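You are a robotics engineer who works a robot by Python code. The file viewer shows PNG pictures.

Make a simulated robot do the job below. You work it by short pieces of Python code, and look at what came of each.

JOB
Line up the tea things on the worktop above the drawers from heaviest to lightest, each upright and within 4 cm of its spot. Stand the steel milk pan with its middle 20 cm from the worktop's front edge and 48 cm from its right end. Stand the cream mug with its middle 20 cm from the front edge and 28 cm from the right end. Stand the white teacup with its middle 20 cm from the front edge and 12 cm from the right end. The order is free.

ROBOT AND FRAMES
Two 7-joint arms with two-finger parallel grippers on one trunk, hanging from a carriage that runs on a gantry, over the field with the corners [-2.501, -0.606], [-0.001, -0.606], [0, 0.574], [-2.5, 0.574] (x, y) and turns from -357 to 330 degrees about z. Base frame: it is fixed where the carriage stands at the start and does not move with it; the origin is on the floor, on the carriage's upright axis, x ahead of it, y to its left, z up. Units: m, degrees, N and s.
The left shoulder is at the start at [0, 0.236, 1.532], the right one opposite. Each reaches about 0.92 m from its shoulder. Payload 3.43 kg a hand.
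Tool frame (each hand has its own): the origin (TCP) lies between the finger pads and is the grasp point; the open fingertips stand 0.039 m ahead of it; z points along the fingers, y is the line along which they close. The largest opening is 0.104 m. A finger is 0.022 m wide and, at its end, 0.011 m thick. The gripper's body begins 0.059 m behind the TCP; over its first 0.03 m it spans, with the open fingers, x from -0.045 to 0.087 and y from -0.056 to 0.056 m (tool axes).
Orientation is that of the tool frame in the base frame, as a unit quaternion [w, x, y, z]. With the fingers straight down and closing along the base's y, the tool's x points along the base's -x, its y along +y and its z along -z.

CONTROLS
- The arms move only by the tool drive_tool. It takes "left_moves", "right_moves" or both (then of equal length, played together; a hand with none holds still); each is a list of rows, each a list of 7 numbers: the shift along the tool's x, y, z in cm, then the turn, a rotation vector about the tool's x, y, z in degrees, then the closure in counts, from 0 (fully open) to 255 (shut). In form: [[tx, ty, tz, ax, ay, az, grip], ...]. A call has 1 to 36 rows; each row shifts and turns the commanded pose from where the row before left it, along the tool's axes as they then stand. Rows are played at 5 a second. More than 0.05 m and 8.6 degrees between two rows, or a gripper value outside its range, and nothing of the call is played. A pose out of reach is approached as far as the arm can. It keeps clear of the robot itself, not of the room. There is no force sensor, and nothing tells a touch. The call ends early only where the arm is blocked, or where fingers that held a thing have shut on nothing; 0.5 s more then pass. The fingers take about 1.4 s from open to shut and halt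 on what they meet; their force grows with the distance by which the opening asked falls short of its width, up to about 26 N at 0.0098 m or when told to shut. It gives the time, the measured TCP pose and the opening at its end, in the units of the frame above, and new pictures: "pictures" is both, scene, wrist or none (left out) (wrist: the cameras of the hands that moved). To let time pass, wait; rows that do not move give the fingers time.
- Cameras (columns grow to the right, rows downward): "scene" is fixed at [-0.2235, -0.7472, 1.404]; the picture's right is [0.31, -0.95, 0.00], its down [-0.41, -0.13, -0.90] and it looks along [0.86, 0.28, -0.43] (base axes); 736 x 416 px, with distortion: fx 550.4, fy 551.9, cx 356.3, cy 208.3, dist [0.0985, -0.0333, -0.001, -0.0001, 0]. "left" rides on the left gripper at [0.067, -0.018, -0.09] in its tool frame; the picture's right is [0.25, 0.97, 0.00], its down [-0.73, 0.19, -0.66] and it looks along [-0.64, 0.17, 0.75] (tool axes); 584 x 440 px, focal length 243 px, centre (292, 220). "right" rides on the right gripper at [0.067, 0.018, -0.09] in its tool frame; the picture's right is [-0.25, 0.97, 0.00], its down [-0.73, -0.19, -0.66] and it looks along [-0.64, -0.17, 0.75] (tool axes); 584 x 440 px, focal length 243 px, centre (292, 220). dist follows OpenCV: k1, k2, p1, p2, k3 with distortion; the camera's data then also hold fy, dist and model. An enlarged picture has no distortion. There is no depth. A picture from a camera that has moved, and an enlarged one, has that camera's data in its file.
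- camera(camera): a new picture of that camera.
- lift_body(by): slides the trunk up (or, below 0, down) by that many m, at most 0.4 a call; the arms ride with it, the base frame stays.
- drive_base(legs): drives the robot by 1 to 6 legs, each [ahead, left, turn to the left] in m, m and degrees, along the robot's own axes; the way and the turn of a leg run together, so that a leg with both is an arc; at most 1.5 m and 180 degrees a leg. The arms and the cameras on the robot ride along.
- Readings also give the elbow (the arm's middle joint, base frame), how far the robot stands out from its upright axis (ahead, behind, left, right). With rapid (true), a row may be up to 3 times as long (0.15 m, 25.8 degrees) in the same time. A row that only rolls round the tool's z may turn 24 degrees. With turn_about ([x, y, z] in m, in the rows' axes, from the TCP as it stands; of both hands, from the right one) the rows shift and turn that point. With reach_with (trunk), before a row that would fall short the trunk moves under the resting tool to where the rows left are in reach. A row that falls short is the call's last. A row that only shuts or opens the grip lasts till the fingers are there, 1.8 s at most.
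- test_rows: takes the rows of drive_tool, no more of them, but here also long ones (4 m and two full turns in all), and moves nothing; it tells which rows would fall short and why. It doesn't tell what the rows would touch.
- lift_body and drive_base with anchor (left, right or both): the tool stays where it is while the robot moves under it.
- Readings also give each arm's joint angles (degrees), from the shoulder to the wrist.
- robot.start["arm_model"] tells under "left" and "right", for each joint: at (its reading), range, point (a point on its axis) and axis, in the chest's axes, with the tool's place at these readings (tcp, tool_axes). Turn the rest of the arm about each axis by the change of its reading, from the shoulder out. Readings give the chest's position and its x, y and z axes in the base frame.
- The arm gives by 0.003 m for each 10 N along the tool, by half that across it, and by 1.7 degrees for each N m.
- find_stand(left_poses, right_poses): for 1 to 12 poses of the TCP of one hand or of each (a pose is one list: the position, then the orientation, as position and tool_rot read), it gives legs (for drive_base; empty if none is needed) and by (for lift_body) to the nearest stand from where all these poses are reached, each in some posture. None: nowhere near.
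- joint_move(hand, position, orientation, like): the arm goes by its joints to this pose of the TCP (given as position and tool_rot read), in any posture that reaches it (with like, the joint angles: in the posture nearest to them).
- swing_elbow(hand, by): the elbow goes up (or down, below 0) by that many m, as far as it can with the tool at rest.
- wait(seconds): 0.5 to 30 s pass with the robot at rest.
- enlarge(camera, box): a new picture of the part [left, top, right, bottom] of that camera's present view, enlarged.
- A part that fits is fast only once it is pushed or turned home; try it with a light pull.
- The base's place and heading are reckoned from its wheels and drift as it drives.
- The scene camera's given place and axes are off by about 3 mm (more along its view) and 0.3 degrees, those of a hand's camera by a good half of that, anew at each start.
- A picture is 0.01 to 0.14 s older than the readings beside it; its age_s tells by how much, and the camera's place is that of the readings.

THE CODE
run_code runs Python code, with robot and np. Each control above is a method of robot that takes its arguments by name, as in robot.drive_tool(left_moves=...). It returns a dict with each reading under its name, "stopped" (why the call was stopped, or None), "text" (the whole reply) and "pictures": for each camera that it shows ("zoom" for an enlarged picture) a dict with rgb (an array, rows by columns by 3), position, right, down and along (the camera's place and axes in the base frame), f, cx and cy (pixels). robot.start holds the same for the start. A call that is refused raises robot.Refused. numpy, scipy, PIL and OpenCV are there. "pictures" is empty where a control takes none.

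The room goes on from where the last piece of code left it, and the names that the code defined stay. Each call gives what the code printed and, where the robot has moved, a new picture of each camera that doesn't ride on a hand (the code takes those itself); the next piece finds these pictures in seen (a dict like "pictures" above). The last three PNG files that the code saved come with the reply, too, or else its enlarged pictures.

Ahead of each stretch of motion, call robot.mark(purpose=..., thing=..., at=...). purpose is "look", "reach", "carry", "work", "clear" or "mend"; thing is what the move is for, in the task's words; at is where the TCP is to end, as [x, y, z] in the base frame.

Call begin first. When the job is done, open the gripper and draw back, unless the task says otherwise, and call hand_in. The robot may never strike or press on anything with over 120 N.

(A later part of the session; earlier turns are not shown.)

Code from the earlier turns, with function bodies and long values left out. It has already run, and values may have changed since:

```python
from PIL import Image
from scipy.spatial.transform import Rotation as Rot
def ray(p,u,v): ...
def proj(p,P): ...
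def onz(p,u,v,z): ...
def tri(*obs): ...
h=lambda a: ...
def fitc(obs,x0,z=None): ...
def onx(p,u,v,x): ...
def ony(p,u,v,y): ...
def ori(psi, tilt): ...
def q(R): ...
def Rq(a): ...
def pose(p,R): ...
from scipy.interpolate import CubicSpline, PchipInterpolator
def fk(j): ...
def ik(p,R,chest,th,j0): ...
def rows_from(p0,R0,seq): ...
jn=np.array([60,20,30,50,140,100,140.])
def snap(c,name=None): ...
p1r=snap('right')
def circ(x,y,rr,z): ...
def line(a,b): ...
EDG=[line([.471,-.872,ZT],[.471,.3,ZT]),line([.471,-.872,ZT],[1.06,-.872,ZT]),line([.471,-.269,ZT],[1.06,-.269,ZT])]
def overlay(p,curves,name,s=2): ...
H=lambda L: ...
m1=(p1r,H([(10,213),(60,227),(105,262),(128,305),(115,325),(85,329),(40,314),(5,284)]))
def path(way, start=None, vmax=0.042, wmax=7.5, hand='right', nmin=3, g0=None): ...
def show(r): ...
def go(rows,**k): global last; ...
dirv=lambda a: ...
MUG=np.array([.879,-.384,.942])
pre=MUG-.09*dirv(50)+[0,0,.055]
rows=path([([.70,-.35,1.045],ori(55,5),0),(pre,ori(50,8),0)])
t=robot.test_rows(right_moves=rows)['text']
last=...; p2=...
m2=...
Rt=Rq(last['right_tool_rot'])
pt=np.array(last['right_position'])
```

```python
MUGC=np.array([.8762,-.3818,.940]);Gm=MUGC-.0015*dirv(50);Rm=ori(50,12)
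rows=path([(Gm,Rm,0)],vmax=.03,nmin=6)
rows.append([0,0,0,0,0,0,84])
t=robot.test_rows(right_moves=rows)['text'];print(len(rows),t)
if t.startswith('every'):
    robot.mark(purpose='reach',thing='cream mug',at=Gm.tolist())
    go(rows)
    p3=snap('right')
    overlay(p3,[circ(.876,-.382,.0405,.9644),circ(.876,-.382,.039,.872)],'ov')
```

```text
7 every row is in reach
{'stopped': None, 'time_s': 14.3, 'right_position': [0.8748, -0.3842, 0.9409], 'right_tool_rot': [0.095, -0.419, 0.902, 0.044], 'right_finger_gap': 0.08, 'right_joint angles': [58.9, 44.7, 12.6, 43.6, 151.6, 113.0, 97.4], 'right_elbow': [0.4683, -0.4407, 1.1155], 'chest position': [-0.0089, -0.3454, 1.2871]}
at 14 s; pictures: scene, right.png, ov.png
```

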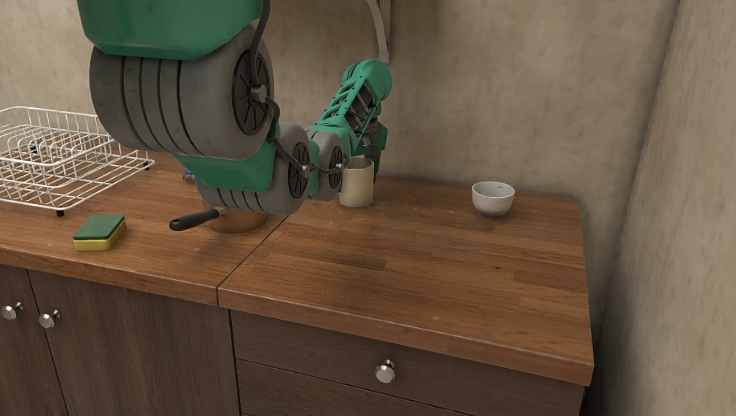

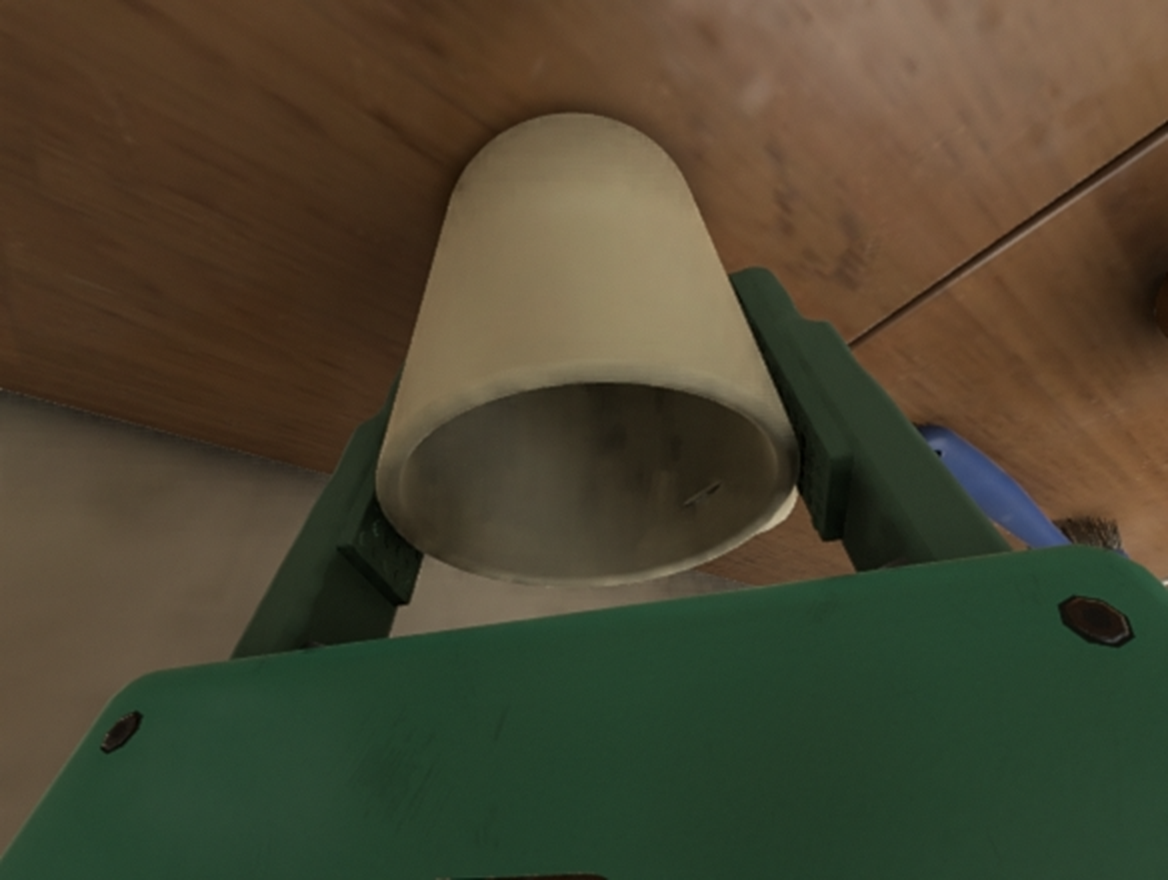

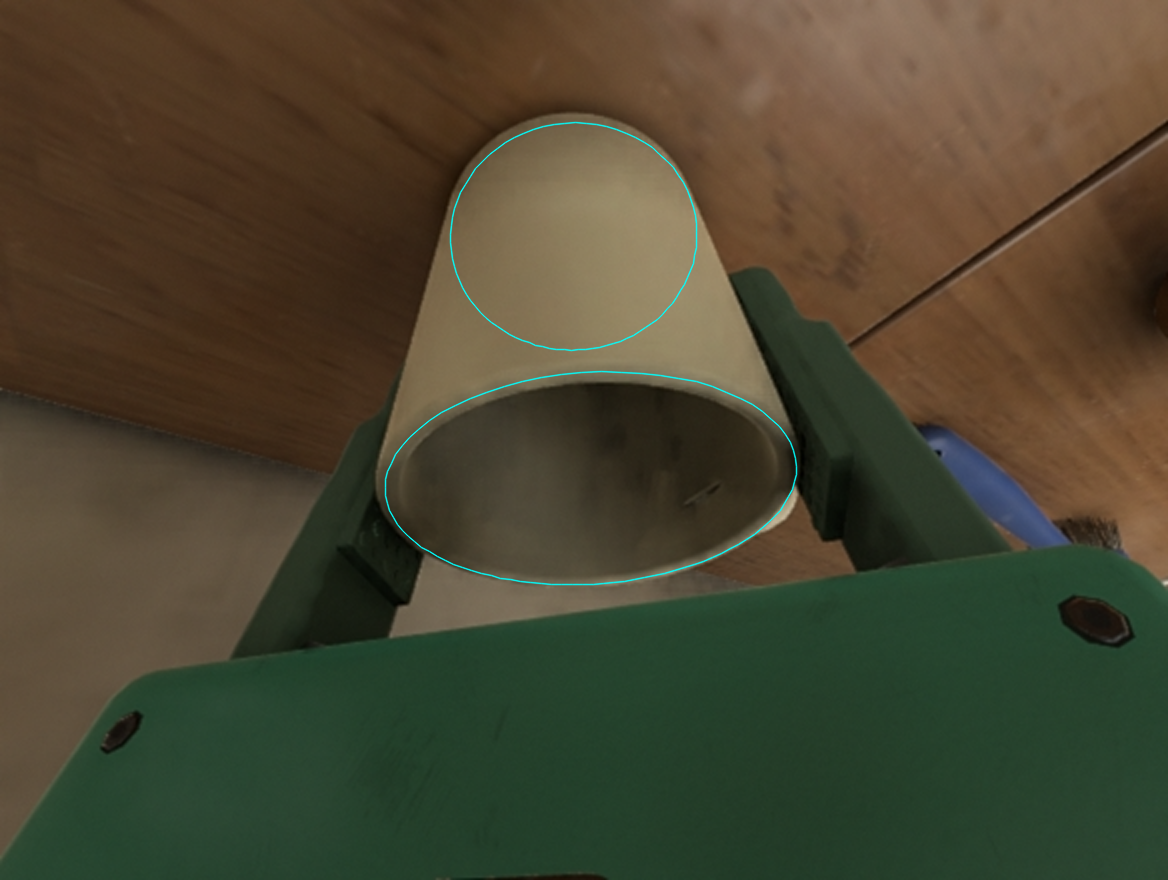

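```python
XF,YR,ZT=.4665,-.868,.868
EDG=[line([XF,YR,ZT],[XF,.3,ZT]),line([XF,YR,ZT],[1.05,YR,ZT]),line([XF,YR+.602,ZT],[1.05,YR+.602,ZT])]
TG={'pan':np.array([XF+.2,YR+.48]),'mug':np.array([XF+.2,YR+.28]),'cup':np.array([XF+.2,YR+.12])}
def carry_way(a,b,psi0,psi1,tilt,g,hh=.045):
    a=np.array(a);b=np.array(b);W=[]
    for f,z in((.03,.6),(.25,1),(.75,1),(.985,.5),(1,.12),(1,0)):
        W.append((a+(b-a)*f+[0,0,hh*z],ori(psi0+(psi1-psi0)*f,tilt),g))
    return W
Pm=np.r_[TG['mug'],.9403]
W=carry_way(last['right_position'],Pm,50,15,12,84)
rows=path(W,vmax=.032)
print(np.round(rows,1))
t=robot.test_rows(right_moves=rows)['text'];print(len(rows),t)
if t.startswith('every'):
    robot.mark(purpose='carry',thing='cream mug',at=Pm.tolist())
    go(rows)
    p4=snap('right')
```

```text
[[-0.   0.  -0.5  0.   0.   0.1 84. ]
 [ 0.1  0.  -1.5  0.1  0.   0.4 84. ]
 [ 1.   0.1 -1.5  0.3  0.   1.4 84. ]
 [ 2.6  0.2 -1.5  0.7 -0.   3.3 84. ]
 [ 2.9  0.  -0.9  0.8 -0.   3.6 84. ]
 [ 2.7 -0.2 -0.6  0.7 -0.   3.3 84. ]
 [ 2.7 -0.3 -0.6  0.7 -0.   3.3 84. ]
 [ 2.7 -0.5 -0.6  0.7  0.   3.3 84. ]
 [ 2.7 -0.7 -0.6  0.7  0.   3.3 84. ]
 [ 2.6 -0.8 -0.5  0.7  0.   3.2 84. ]
 [ 2.9 -1.1 -0.3  0.8 -0.   3.6 84. ]
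 [ 2.8 -1.2  0.4  0.7  0.   3.4 84. ]
 [ 1.4 -0.6  1.   0.3  0.   1.6 84. ]
 [ 0.5 -0.1  1.4  0.1 -0.   0.3 84. ]
 [ 0.1 -0.   0.5  0.   0.   0.  84. ]]
15 every row is in reach
{'stopped': None, 'time_s': 17.7, 'right_position': [0.6658, -0.5879, 0.9418], 'right_tool_rot': [0.104, -0.131, 0.986, 0.014], 'right_finger_gap': 0.08, 'right_joint angles': [81.0, -4.4, 33.2, 89.9, 133.8, 139.2, 95.6], 'right_elbow': [0.2914, -0.4872, 1.0004], 'chest position': [-0.0089, -0.3454, 1.2871]}
at 18 s; pictures: scene, right.png
```

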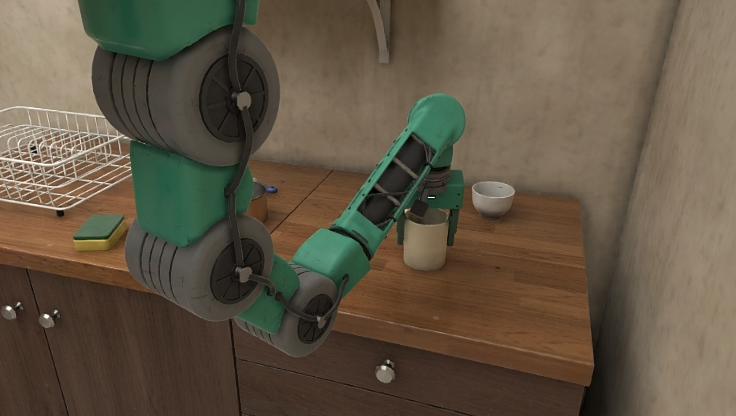

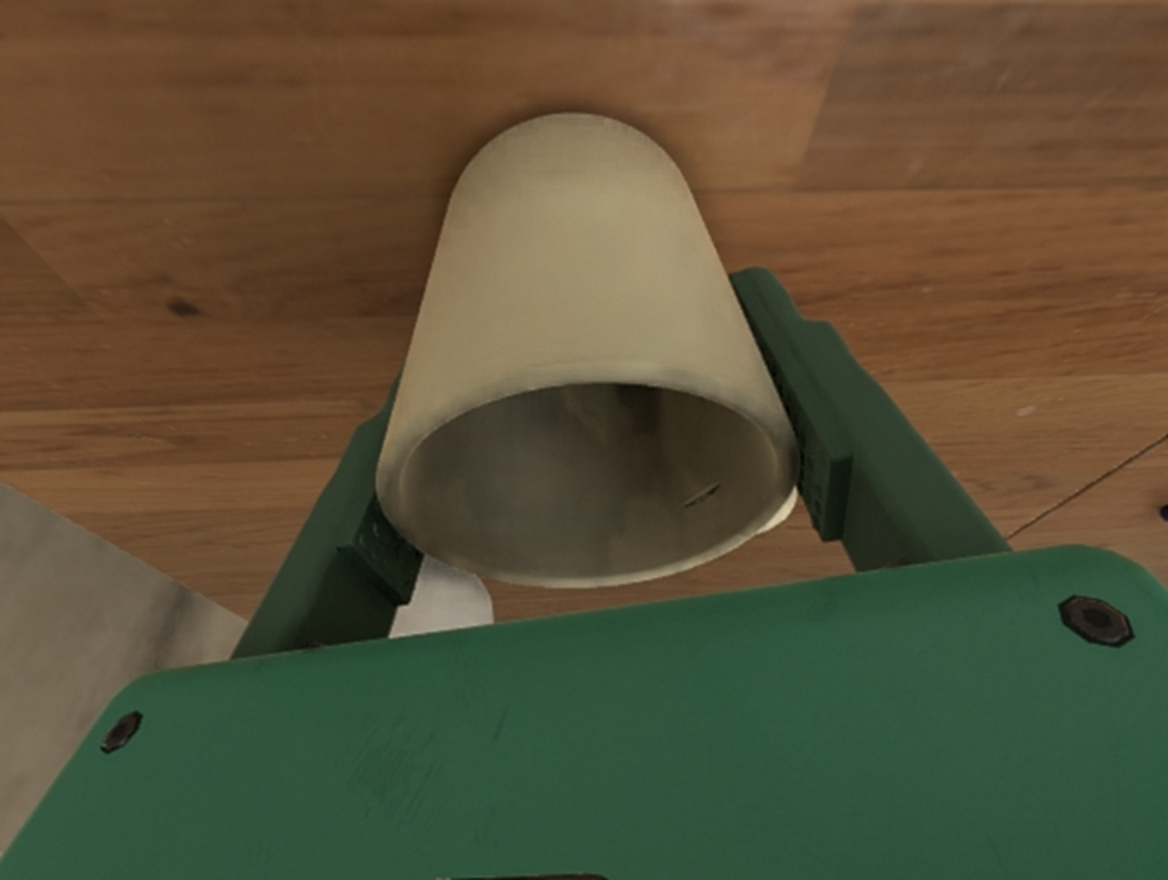

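```python
z=robot.enlarge(camera='scene',box=[370,200,490,280])['pictures']['zoom']
overlay(z,[circ(*TG['mug'],.039,ZT+.002),circ(*TG['mug'],.0405,.9644)],'ov')
CUP=np.array([.905,-.686,.921]);prec=CUP-.06*dirv(-14)+[0,0,.07]
p=np.array(last['right_position'])
rows=[[0,0,0,0,0,0,0]]+path([(p+[-.004,-.001,.05],ori(15,12),0),(p+[.006,-.004,.085],ori(13,13),0),([.75,-.63,1.025],ori(0,18),0),(prec,ori(-14,24),0)],vmax=.04)
print(len(rows),robot.test_rows(right_moves=rows)['text'])
ch=np.array(last['chest position'])
for tl in(22,26,30):
    j,e,pts=ik(CUP,ori(-14,tl),ch,62.1,jn);print(j,e,np.linalg.norm(pts[5]-pts[1]))
```

```text
13 every row is in reach
[ 81.  50.  12.  31. 158.  84. 151.] 0.0 0.6823041843635432
[ 81.  44.  16.  35. 159.  82. 152.] 0.0 0.6706519216404287
[ 81.  39.  18.  39. 160.  78. 153.] 0.0 0.659709784678081
at 18 s; pictures: scene, ov.png
```

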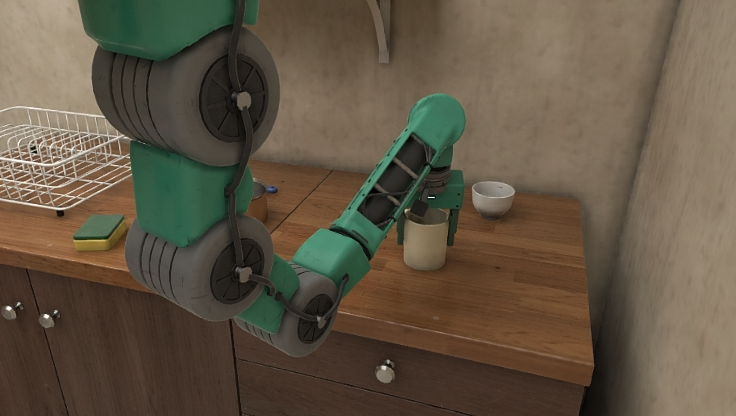

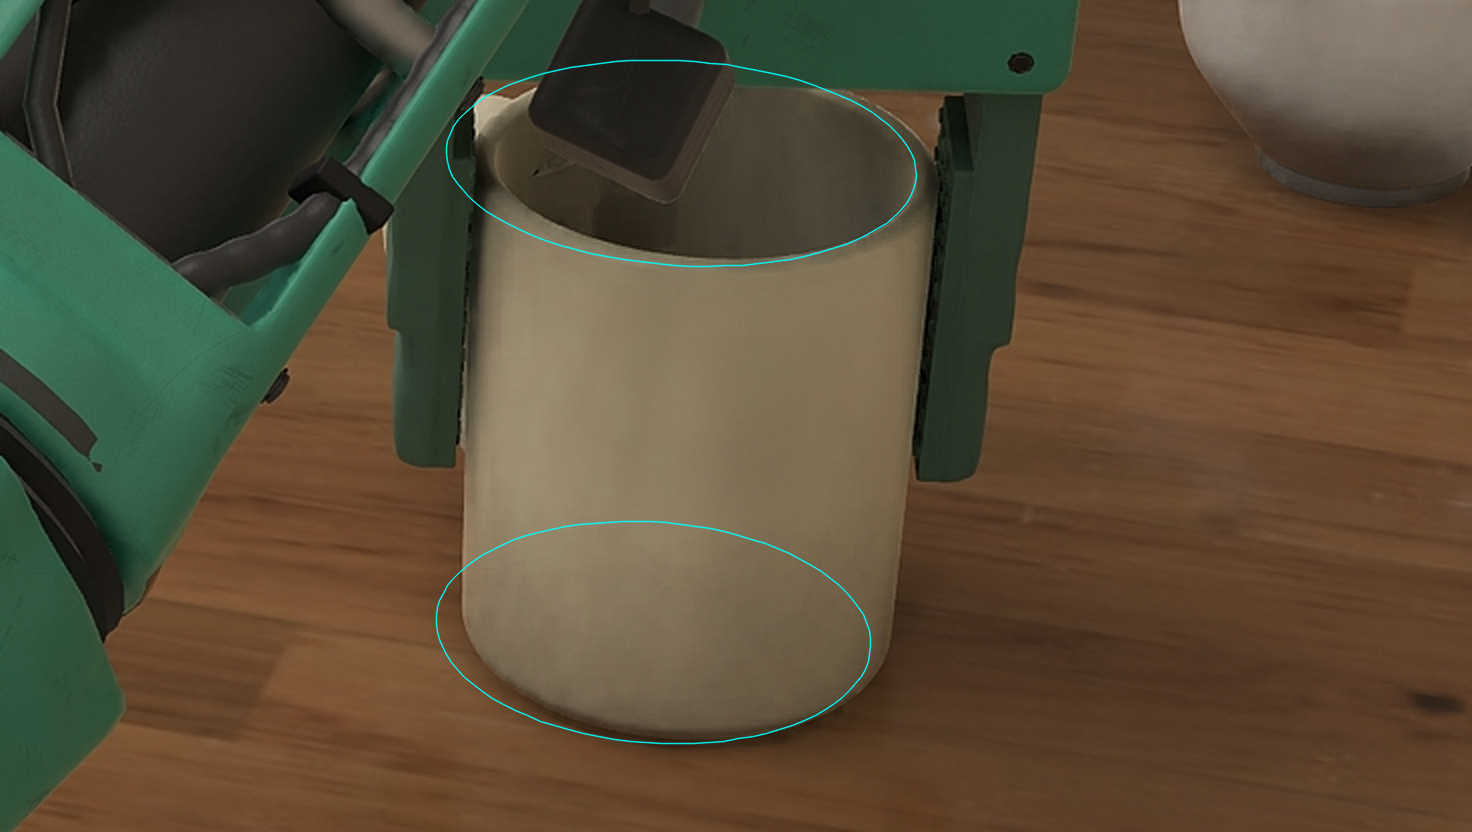

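```python
up=p+[0,0,.08]
robot.mark(purpose='clear',thing='cream mug',at=up.tolist())
go([[0,0,0,0,0,0,0]]+path([(up,ori(15,12),0)],vmax=.035))
robot.mark(purpose='reach',thing='white teacup',at=CUP.tolist())
rows=path([([.755,-.63,1.022],ori(0,18),0),(prec,ori(-14,24),0)],vmax=.04)
t=robot.test_rows(right_moves=rows)['text'];print(t)
if last['stopped'] is None and t.startswith('every'):
    go(rows)
p5=snap('right')
overlay(p5,[circ(.905,-.686,.0448,.928),circ(.905,-.686,.0223,ZT)]+EDG,'ov')
```

```text
{'stopped': None, 'time_s': 19.8, 'right_position': [0.6672, -0.5877, 1.0199], 'right_tool_rot': [0.104, -0.131, 0.986, 0.015], 'right_finger_gap': 0.1039, 'right_joint angles': [80.9, -5.3, 48.0, 83.7, 119.4, 157.3, 81.9], 'right_elbow': [0.314, -0.4967, 1.0364], 'chest position': [-0.0083, -0.3468, 1.2899]}
every row is in reach
{'stopped': None, 'time_s': 21.8, 'right_position': [0.8464, -0.6734, 0.9904], 'right_tool_rot': [0.206, 0.12, 0.971, -0.027], 'right_finger_gap': 0.1039, 'right_joint angles': [81.4, 31.9, 18.4, 63.1, 147.1, 108.6, 140.5], 'right_elbow': [0.42, -0.5329, 1.0724], 'chest position': [-0.0091, -0.3457, 1.2827]}
at 22 s; pictures: scene, right.png, ov.png
```

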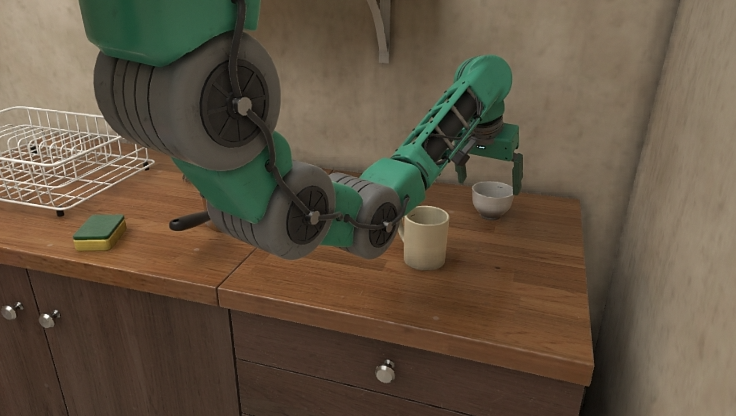

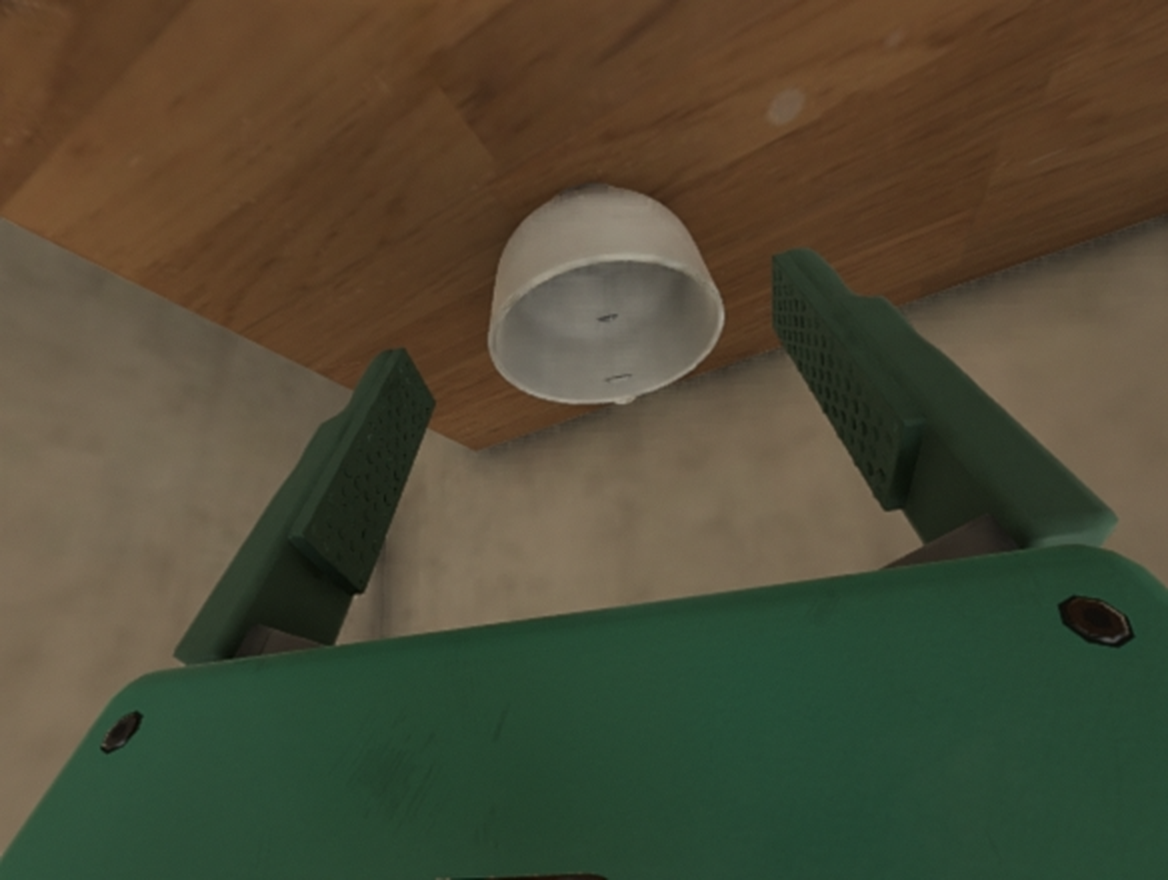

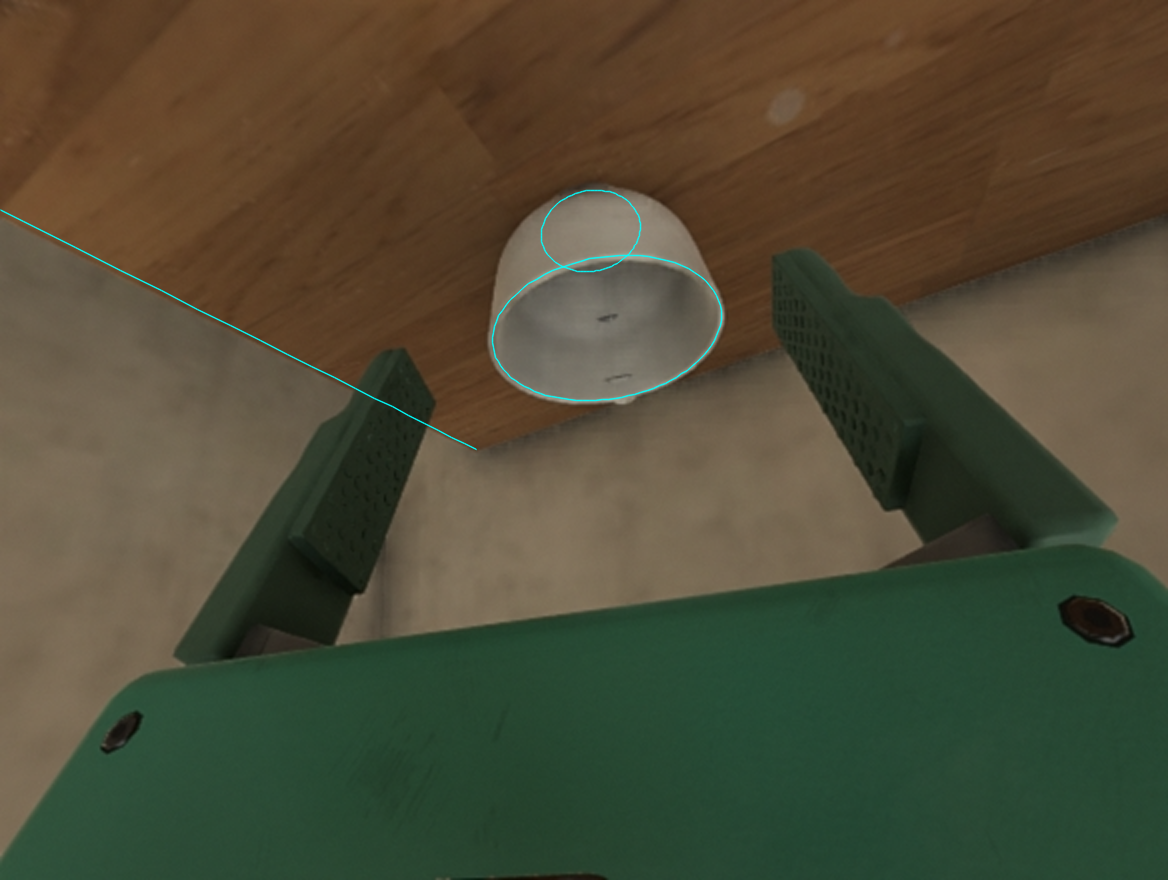

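```python
c5=(p5,H([(488,340),(503,303),(550,269),(620,253),(675,261),(712,287),(725,318),(710,352),(660,388),(585,404),(530,395),(498,371)]))
f=fitc([c5],[.905,-.686,.045],.929);print(f)
Gc=np.array([.9030,-.6858,.924]);Rc=ori(-14,25)
assert np.linalg.norm(f[0][:2]-Gc[:2])<.003
rows=path([(Gc-.025*dirv(-14)+[0,0,.04],Rc,0),(Gc,Rc,0)],vmax=.025,nmin=6)
t=robot.test_rows(right_moves=rows)['text'];print(len(rows),t)
if t.startswith('every'):
    robot.mark(purpose='reach',thing='white teacup',at=Gc.tolist())
    go(rows+[[0,0,0,0,0,0,62]])
    p6=snap('right')
    z=robot.enlarge(camera='scene',box=[430,150,560,235])['pictures']['zoom'];Image.fromarray(z['rgb']).save('z.png')
```

```text
(array([ 0.9049, -0.6864,  0.0463]), np.float64(3.14))
6 every row is in reach
{'stopped': None, 'time_s': 24.2, 'right_position': [0.9033, -0.6849, 0.9231], 'right_tool_rot': [0.215, 0.12, 0.969, -0.027], 'right_finger_gap': 0.0862, 'right_joint angles': [80.8, 47.5, 5.8, 44.1, 156.9, 86.0, 150.4], 'right_elbow': [0.4575, -0.54, 1.1062], 'chest position': [-0.0092, -0.3457, 1.2827]}
at 24 s; pictures: scene, right.png, z.png
```

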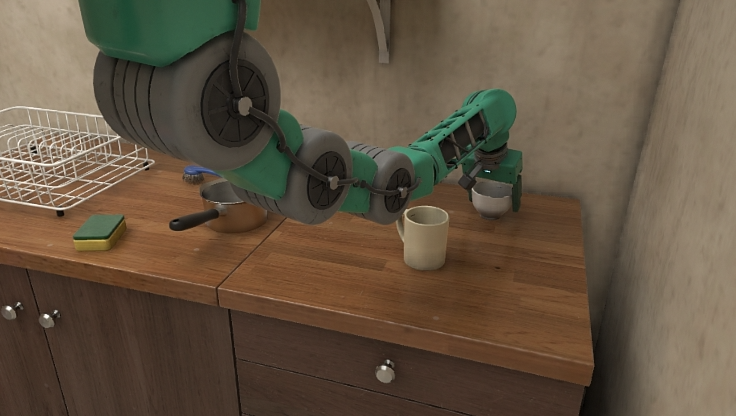

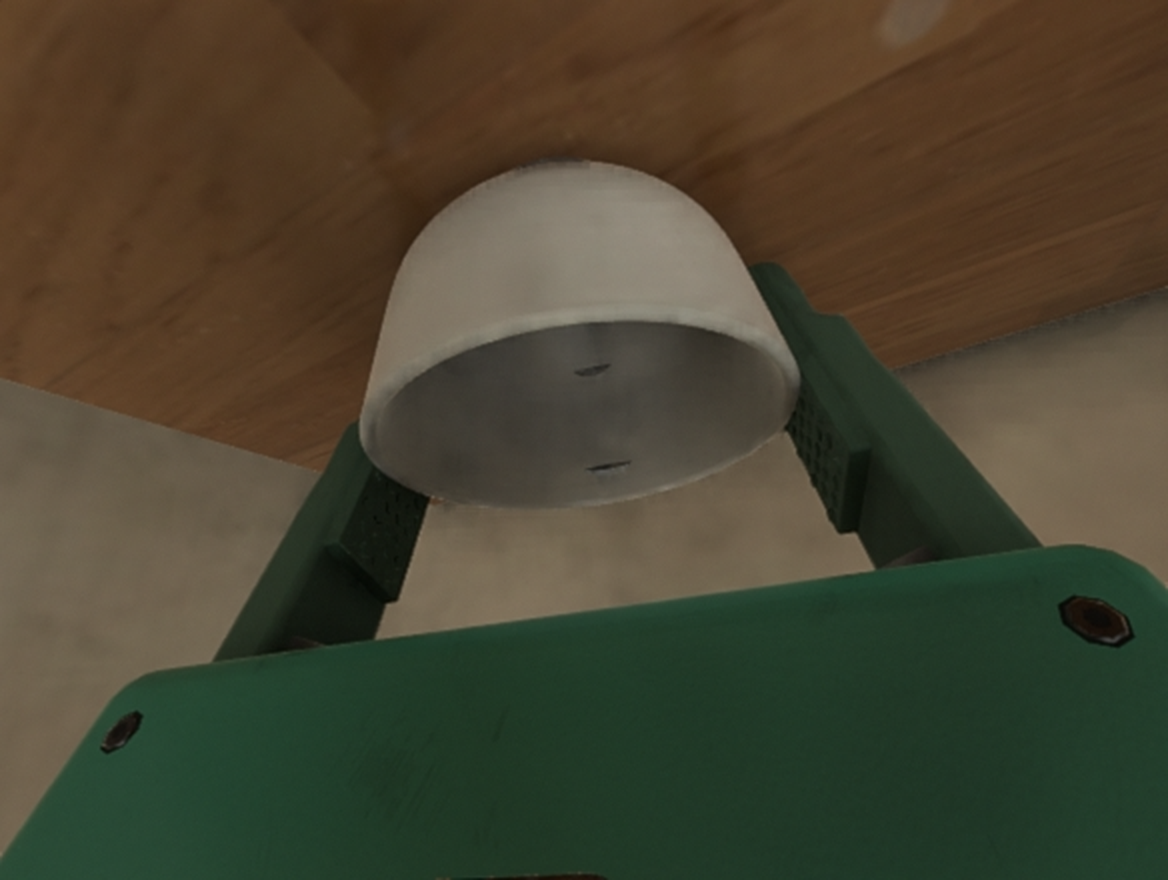

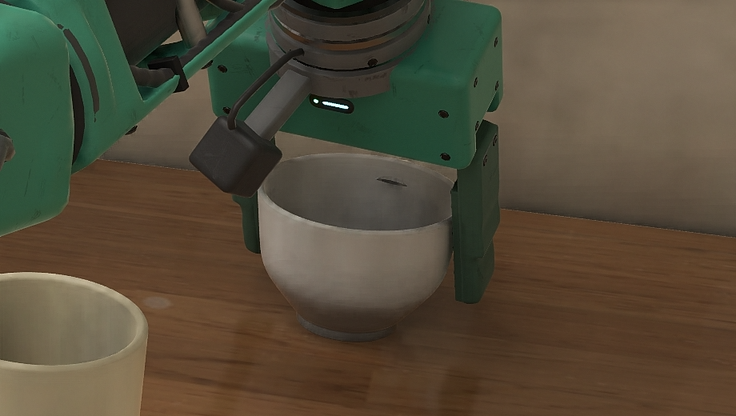

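```python
Pc=np.r_[TG['cup'],.9222]
W=carry_way(last['right_position'],Pc,-14,-18,25,62,hh=.045)
W=[(w[0]+[0,dy,0],w[1],w[2]) for w,dy in zip(W,(0,-.01,-.01,0,0,0))]
rows=path(W,vmax=.03)
t=robot.test_rows(right_moves=rows)['text'];print(len(rows),t)
if t.startswith('every'):
    robot.mark(purpose='carry',thing='white teacup',at=Pc.tolist())
    go(rows)
    p7=snap('right')
    z=robot.enlarge(camera='scene',box=[440,200,590,300])['pictures']['zoom']
    overlay(z,[circ(*TG['cup'],.0223,ZT),circ(*TG['cup'],.0448,.928)],'ov')
```

```text
15 every row is in reach
{'stopped': None, 'time_s': 27.6, 'right_position': [0.6654, -0.7485, 0.922], 'right_tool_rot': [0.215, 0.151, 0.964, -0.032], 'right_finger_gap': 0.0862, 'right_joint angles': [97.3, 1.2, 24.0, 90.0, 151.2, 111.3, 128.4], 'right_elbow': [0.2856, -0.5162, 0.9923], 'chest position': [-0.0092, -0.3456, 1.2827]}
at 28 s; pictures: scene, right.png, ov.png
```

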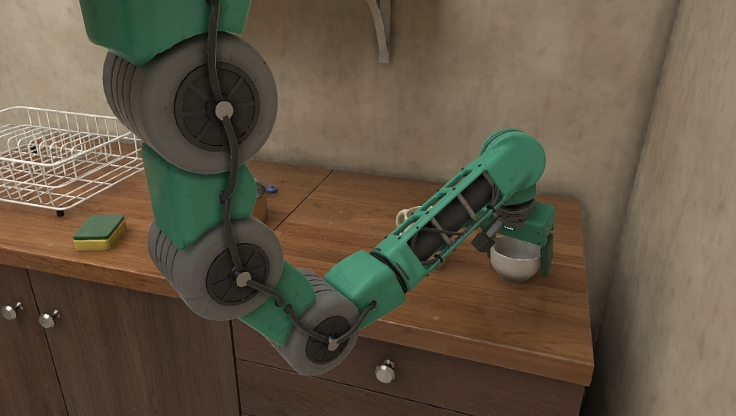

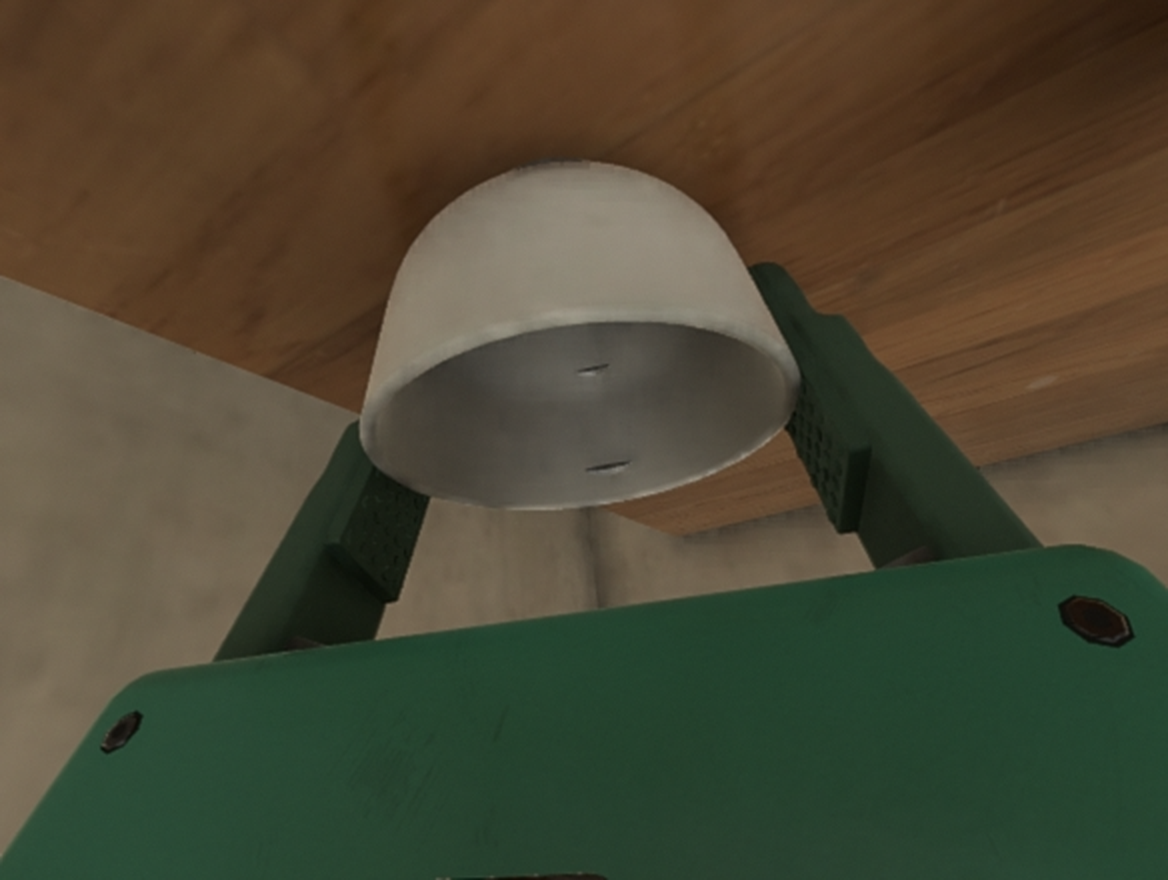

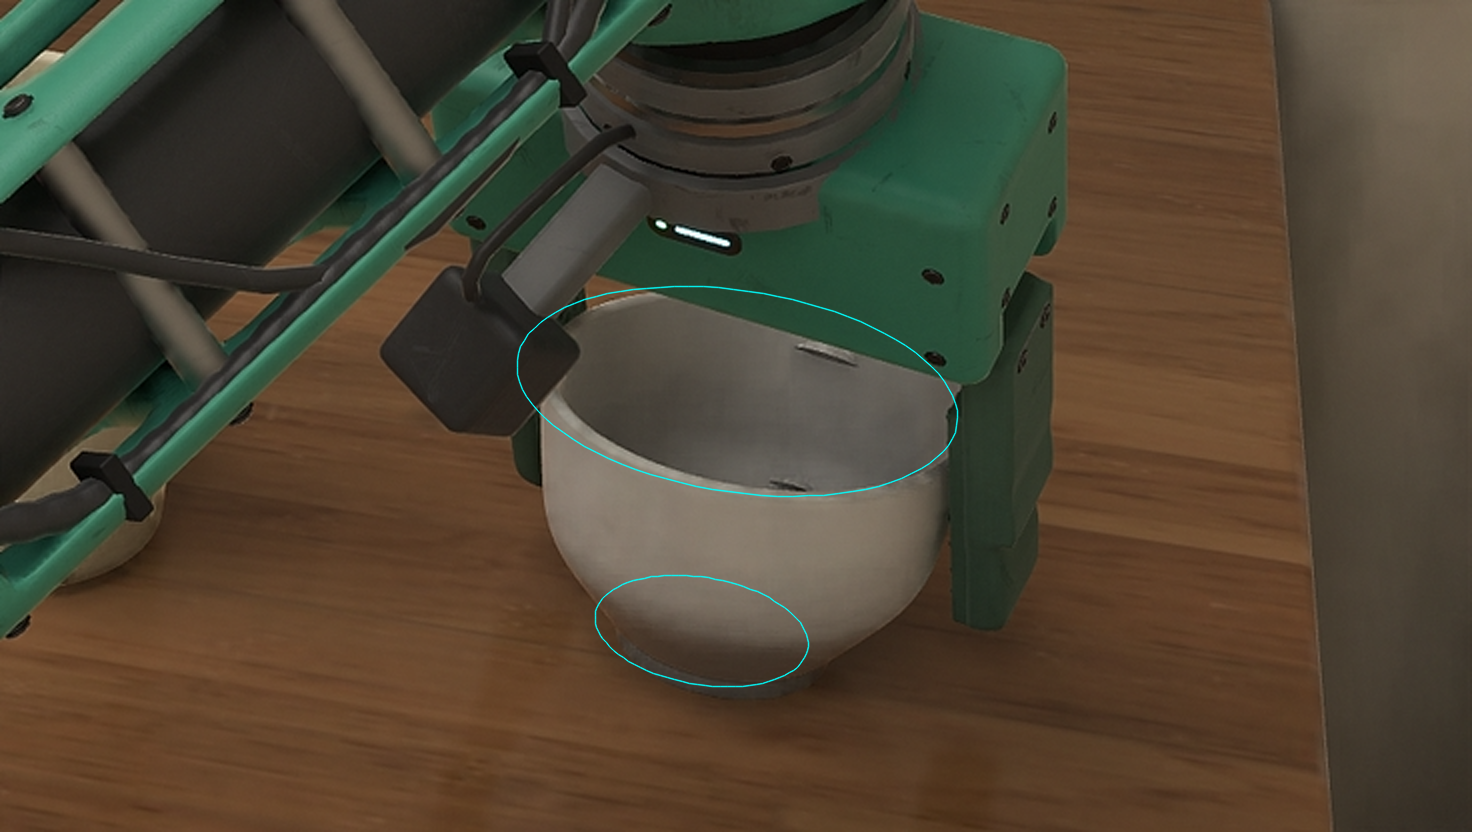

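```python
p=np.array(last['right_position']);up=p-.025*dirv(-18)+[0,0,.085]
Rp=ori(3,15);Gp=np.array([.599,-.1743,.946]);prep=Gp-Rp.apply([0,0,.075])
W2=[([.625,-.66,1.04],ori(-12,25),10),([.61,-.45,1.04],ori(-3,23),55),([.59,-.25,1.03],ori(2,18),90),(prep,Rp,95)]
r1=[[0,0,0,0,0,0,0]]+path([(up,ori(-18,25),0)],vmax=.035)
r2=path(W2,start={'right_position':up,'right_tool_rot':q(ori(-18,25))},vmax=.047,g0=0)
t=robot.test_rows(right_moves=r1+r2+rows_from(prep,Rp,[(Gp,Rp,95),(Gp+[0,0,.025],Rp,95),([.56,-.37,.97],ori(-12,15),95)]))['text'];print(len(r1),len(r2),t)
if t.startswith('every'):
    robot.mark(purpose='clear',thing='white teacup',at=up.tolist())
    go(r1)
    if last['stopped'] is None:
        robot.mark(purpose='reach',thing='steel milk pan',at=Gp.tolist())
        go(path(W2,vmax=.047,g0=0))
    p8=snap('right')
    overlay(p8,EDG+[circ(.710,-.1695,.07,.9407),circ(.710,-.1695,.064,.871),line([.622,-.1732,.922],[.4996,-.1804,.962])],'ov')
```

```text
5 16 every row is in reach
{'stopped': None, 'time_s': 29.9, 'right_position': [0.6411, -0.7416, 1.0081], 'right_tool_rot': [0.213, 0.156, 0.964, -0.037], 'right_finger_gap': 0.1035, 'right_joint angles': [97.9, -0.5, 32.9, 95.0, 140.4, 129.8, 119.0], 'right_elbow': [0.294, -0.5236, 1.0025], 'chest position': [-0.0091, -0.3457, 1.2827]}
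{'stopped': None, 'time_s': 33.8, 'right_position': [0.5783, -0.1743, 1.0183], 'right_tool_rot': [0.13, -0.029, 0.991, 0.006], 'right_finger_gap': 0.0642, 'right_joint angles': [21.6, -5.7, 42.3, 92.8, 100.2, 159.2, 142.0], 'right_elbow': [0.287, -0.3841, 1.0184], 'chest position': [-0.0086, -0.3448, 1.285]}
at 34 s; pictures: scene, right.png, ov.png
```

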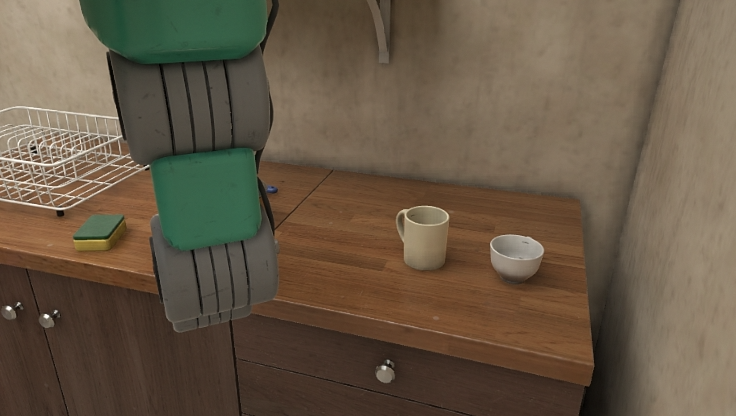

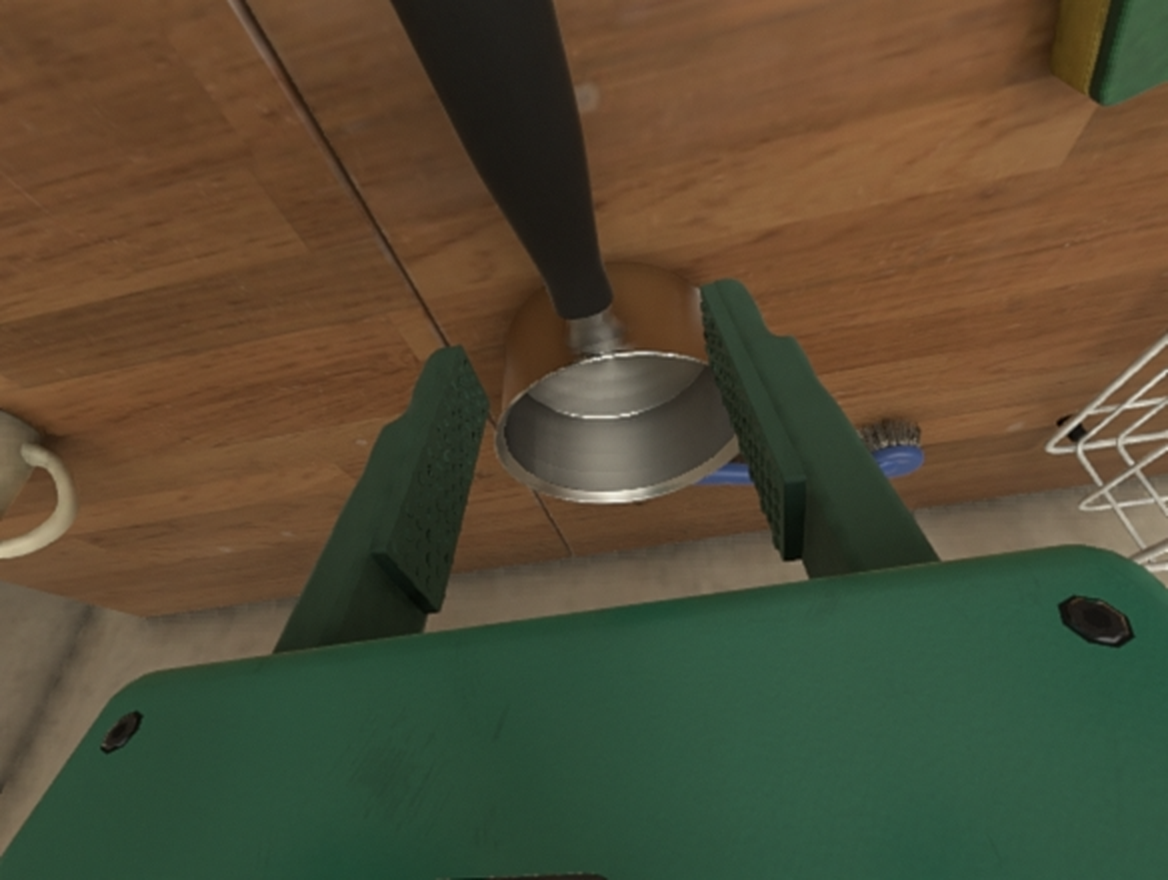

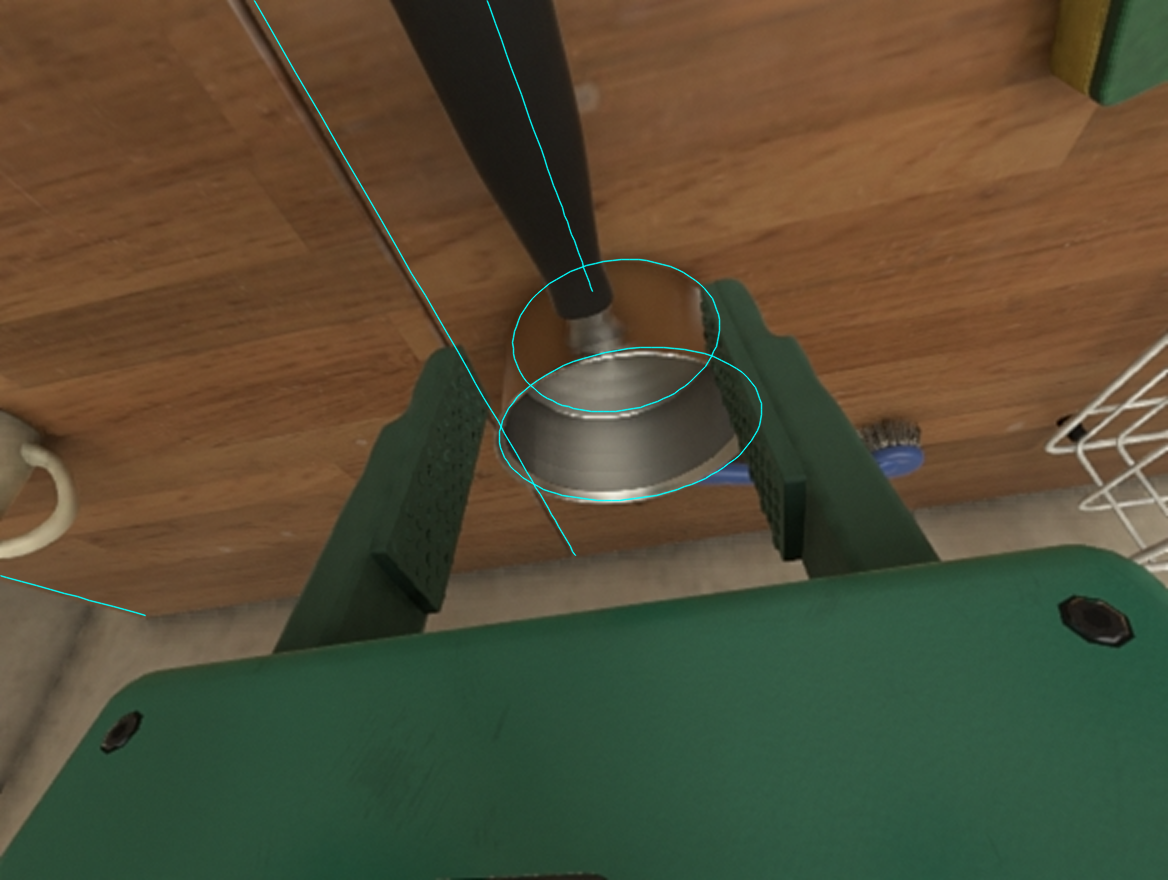

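```python
for a,b,z in(((555,312),(612,300),.923),((510,228),(594,212),.933),((391,0),(553,0),.949)):
    print(onz(p8,a[0]/2,a[1]/2,z).round(4),onz(p8,b[0]/2,b[1]/2,z).round(4))
pn8=(p8,H([(496,443),(510,405),(560,368),(630,351),(700,358),(520,480),(600,503),(680,489)]))
print(fitc([pn8],[.71,-.17,.07],.9407))
Gp=np.array([.6015,-.1768,.946])
robot.mark(purpose='reach',thing='steel milk pan',at=Gp.tolist())
go(path([(Gp,Rp,120)],vmax=.025,nmin=5,g0=95)+[[0,0,0,0,0,0,255]])
p9=snap('right')
```

```text
[ 0.6285 -0.1907  0.923 ] [ 0.6281 -0.1656  0.923 ]
[ 0.5805 -0.1953  0.933 ] [ 0.5814 -0.1661  0.933 ]
[ 0.5147 -0.2002  0.949 ] [ 0.5219 -0.1662  0.949 ]
(array([ 0.7123, -0.1717,  0.0704]), np.float64(1.81))
{'stopped': None, 'time_s': 37.1, 'right_position': [0.5992, -0.1783, 0.9465], 'right_tool_rot': [0.131, -0.026, 0.991, 0.002], 'right_finger_gap': 0.0248, 'right_joint angles': [23.6, -0.5, 24.9, 96.9, 116.8, 139.8, 157.8], 'right_elbow': [0.2768, -0.3902, 0.9927], 'chest position': [-0.0086, -0.3446, 1.285]}
at 37 s; pictures: scene, right.png
```

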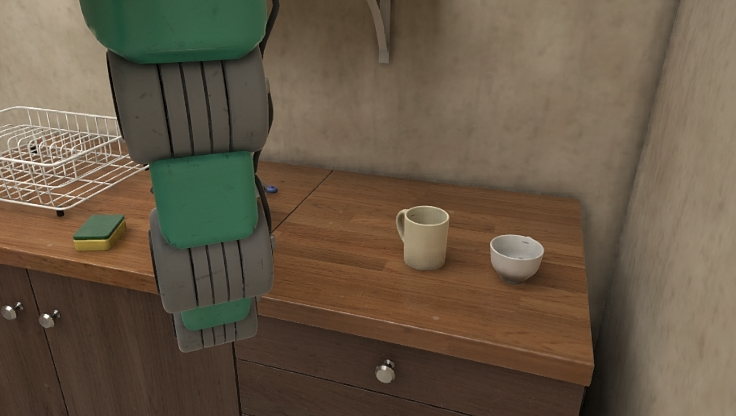

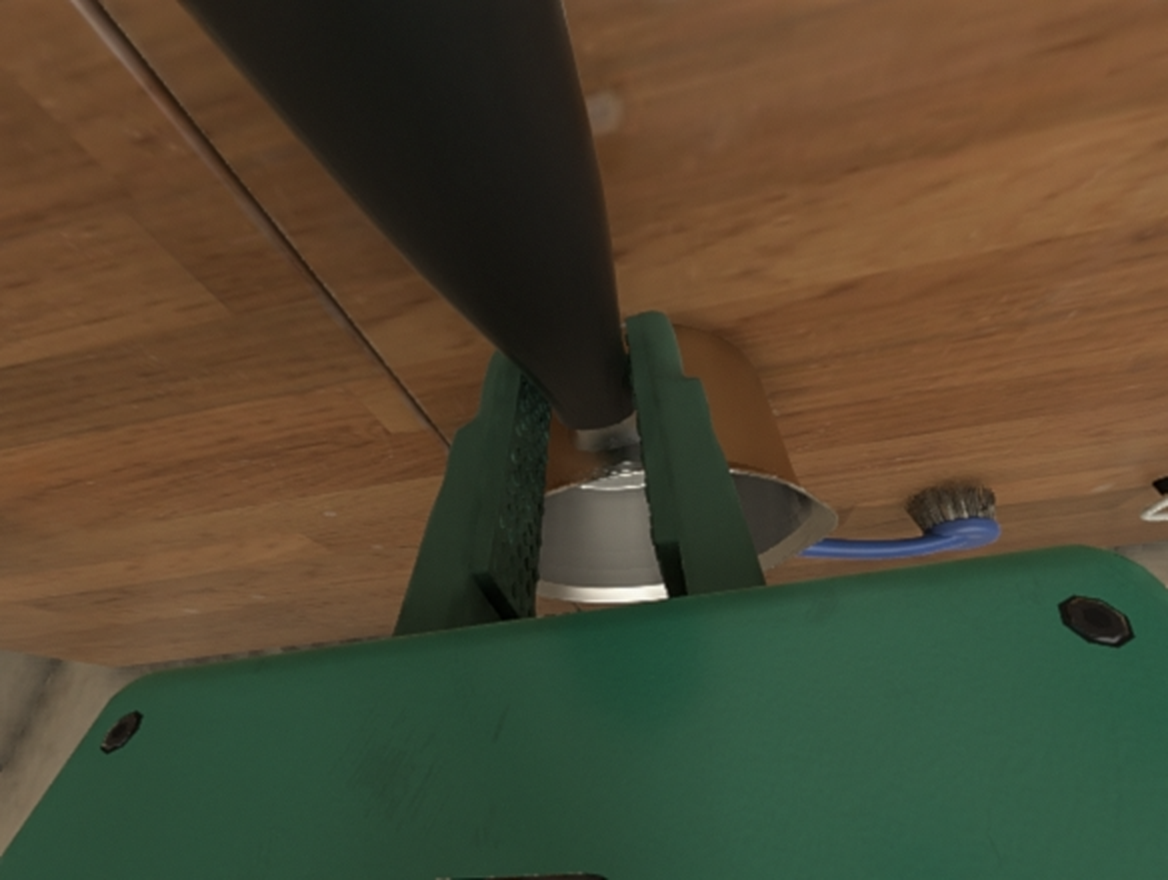

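```python
gp=np.array(last['right_position']);off=np.array([.712,-.1717,0])-gp*[1,1,0]
psiP=-25
Pp=np.r_[TG['pan']+[.001,-.001],gp[2]-.0005]-Rot.from_euler('z',psiP-3,degrees=True).apply(off);print(Pp)
robot.mark(purpose='carry',thing='steel milk pan',at=Pp.tolist())
go(path([(gp+[-.002,-.006,.035],Rp,255)],vmax=.015,nmin=4))
p10=snap('right')
Image.fromarray(((p9['rgb'].astype(int)+p10['rgb'])//2).astype(np.uint8)).resize((1168,880),Image.LANCZOS).save('ov.png')
```

```text
[ 0.564805   -0.34187106  0.946     ]
{'stopped': None, 'time_s': 38.6, 'right_position': [0.5987, -0.1832, 0.9809], 'right_tool_rot': [0.132, -0.023, 0.991, 0.004], 'right_finger_gap': 0.0248, 'right_joint angles': [24.2, -1.3, 30.4, 96.6, 110.2, 148.5, 150.1], 'right_elbow': [0.2835, -0.387, 0.998], 'chest position': [-0.0088, -0.3447, 1.285]}
at 39 s; pictures: scene, right.png, ov.png
```

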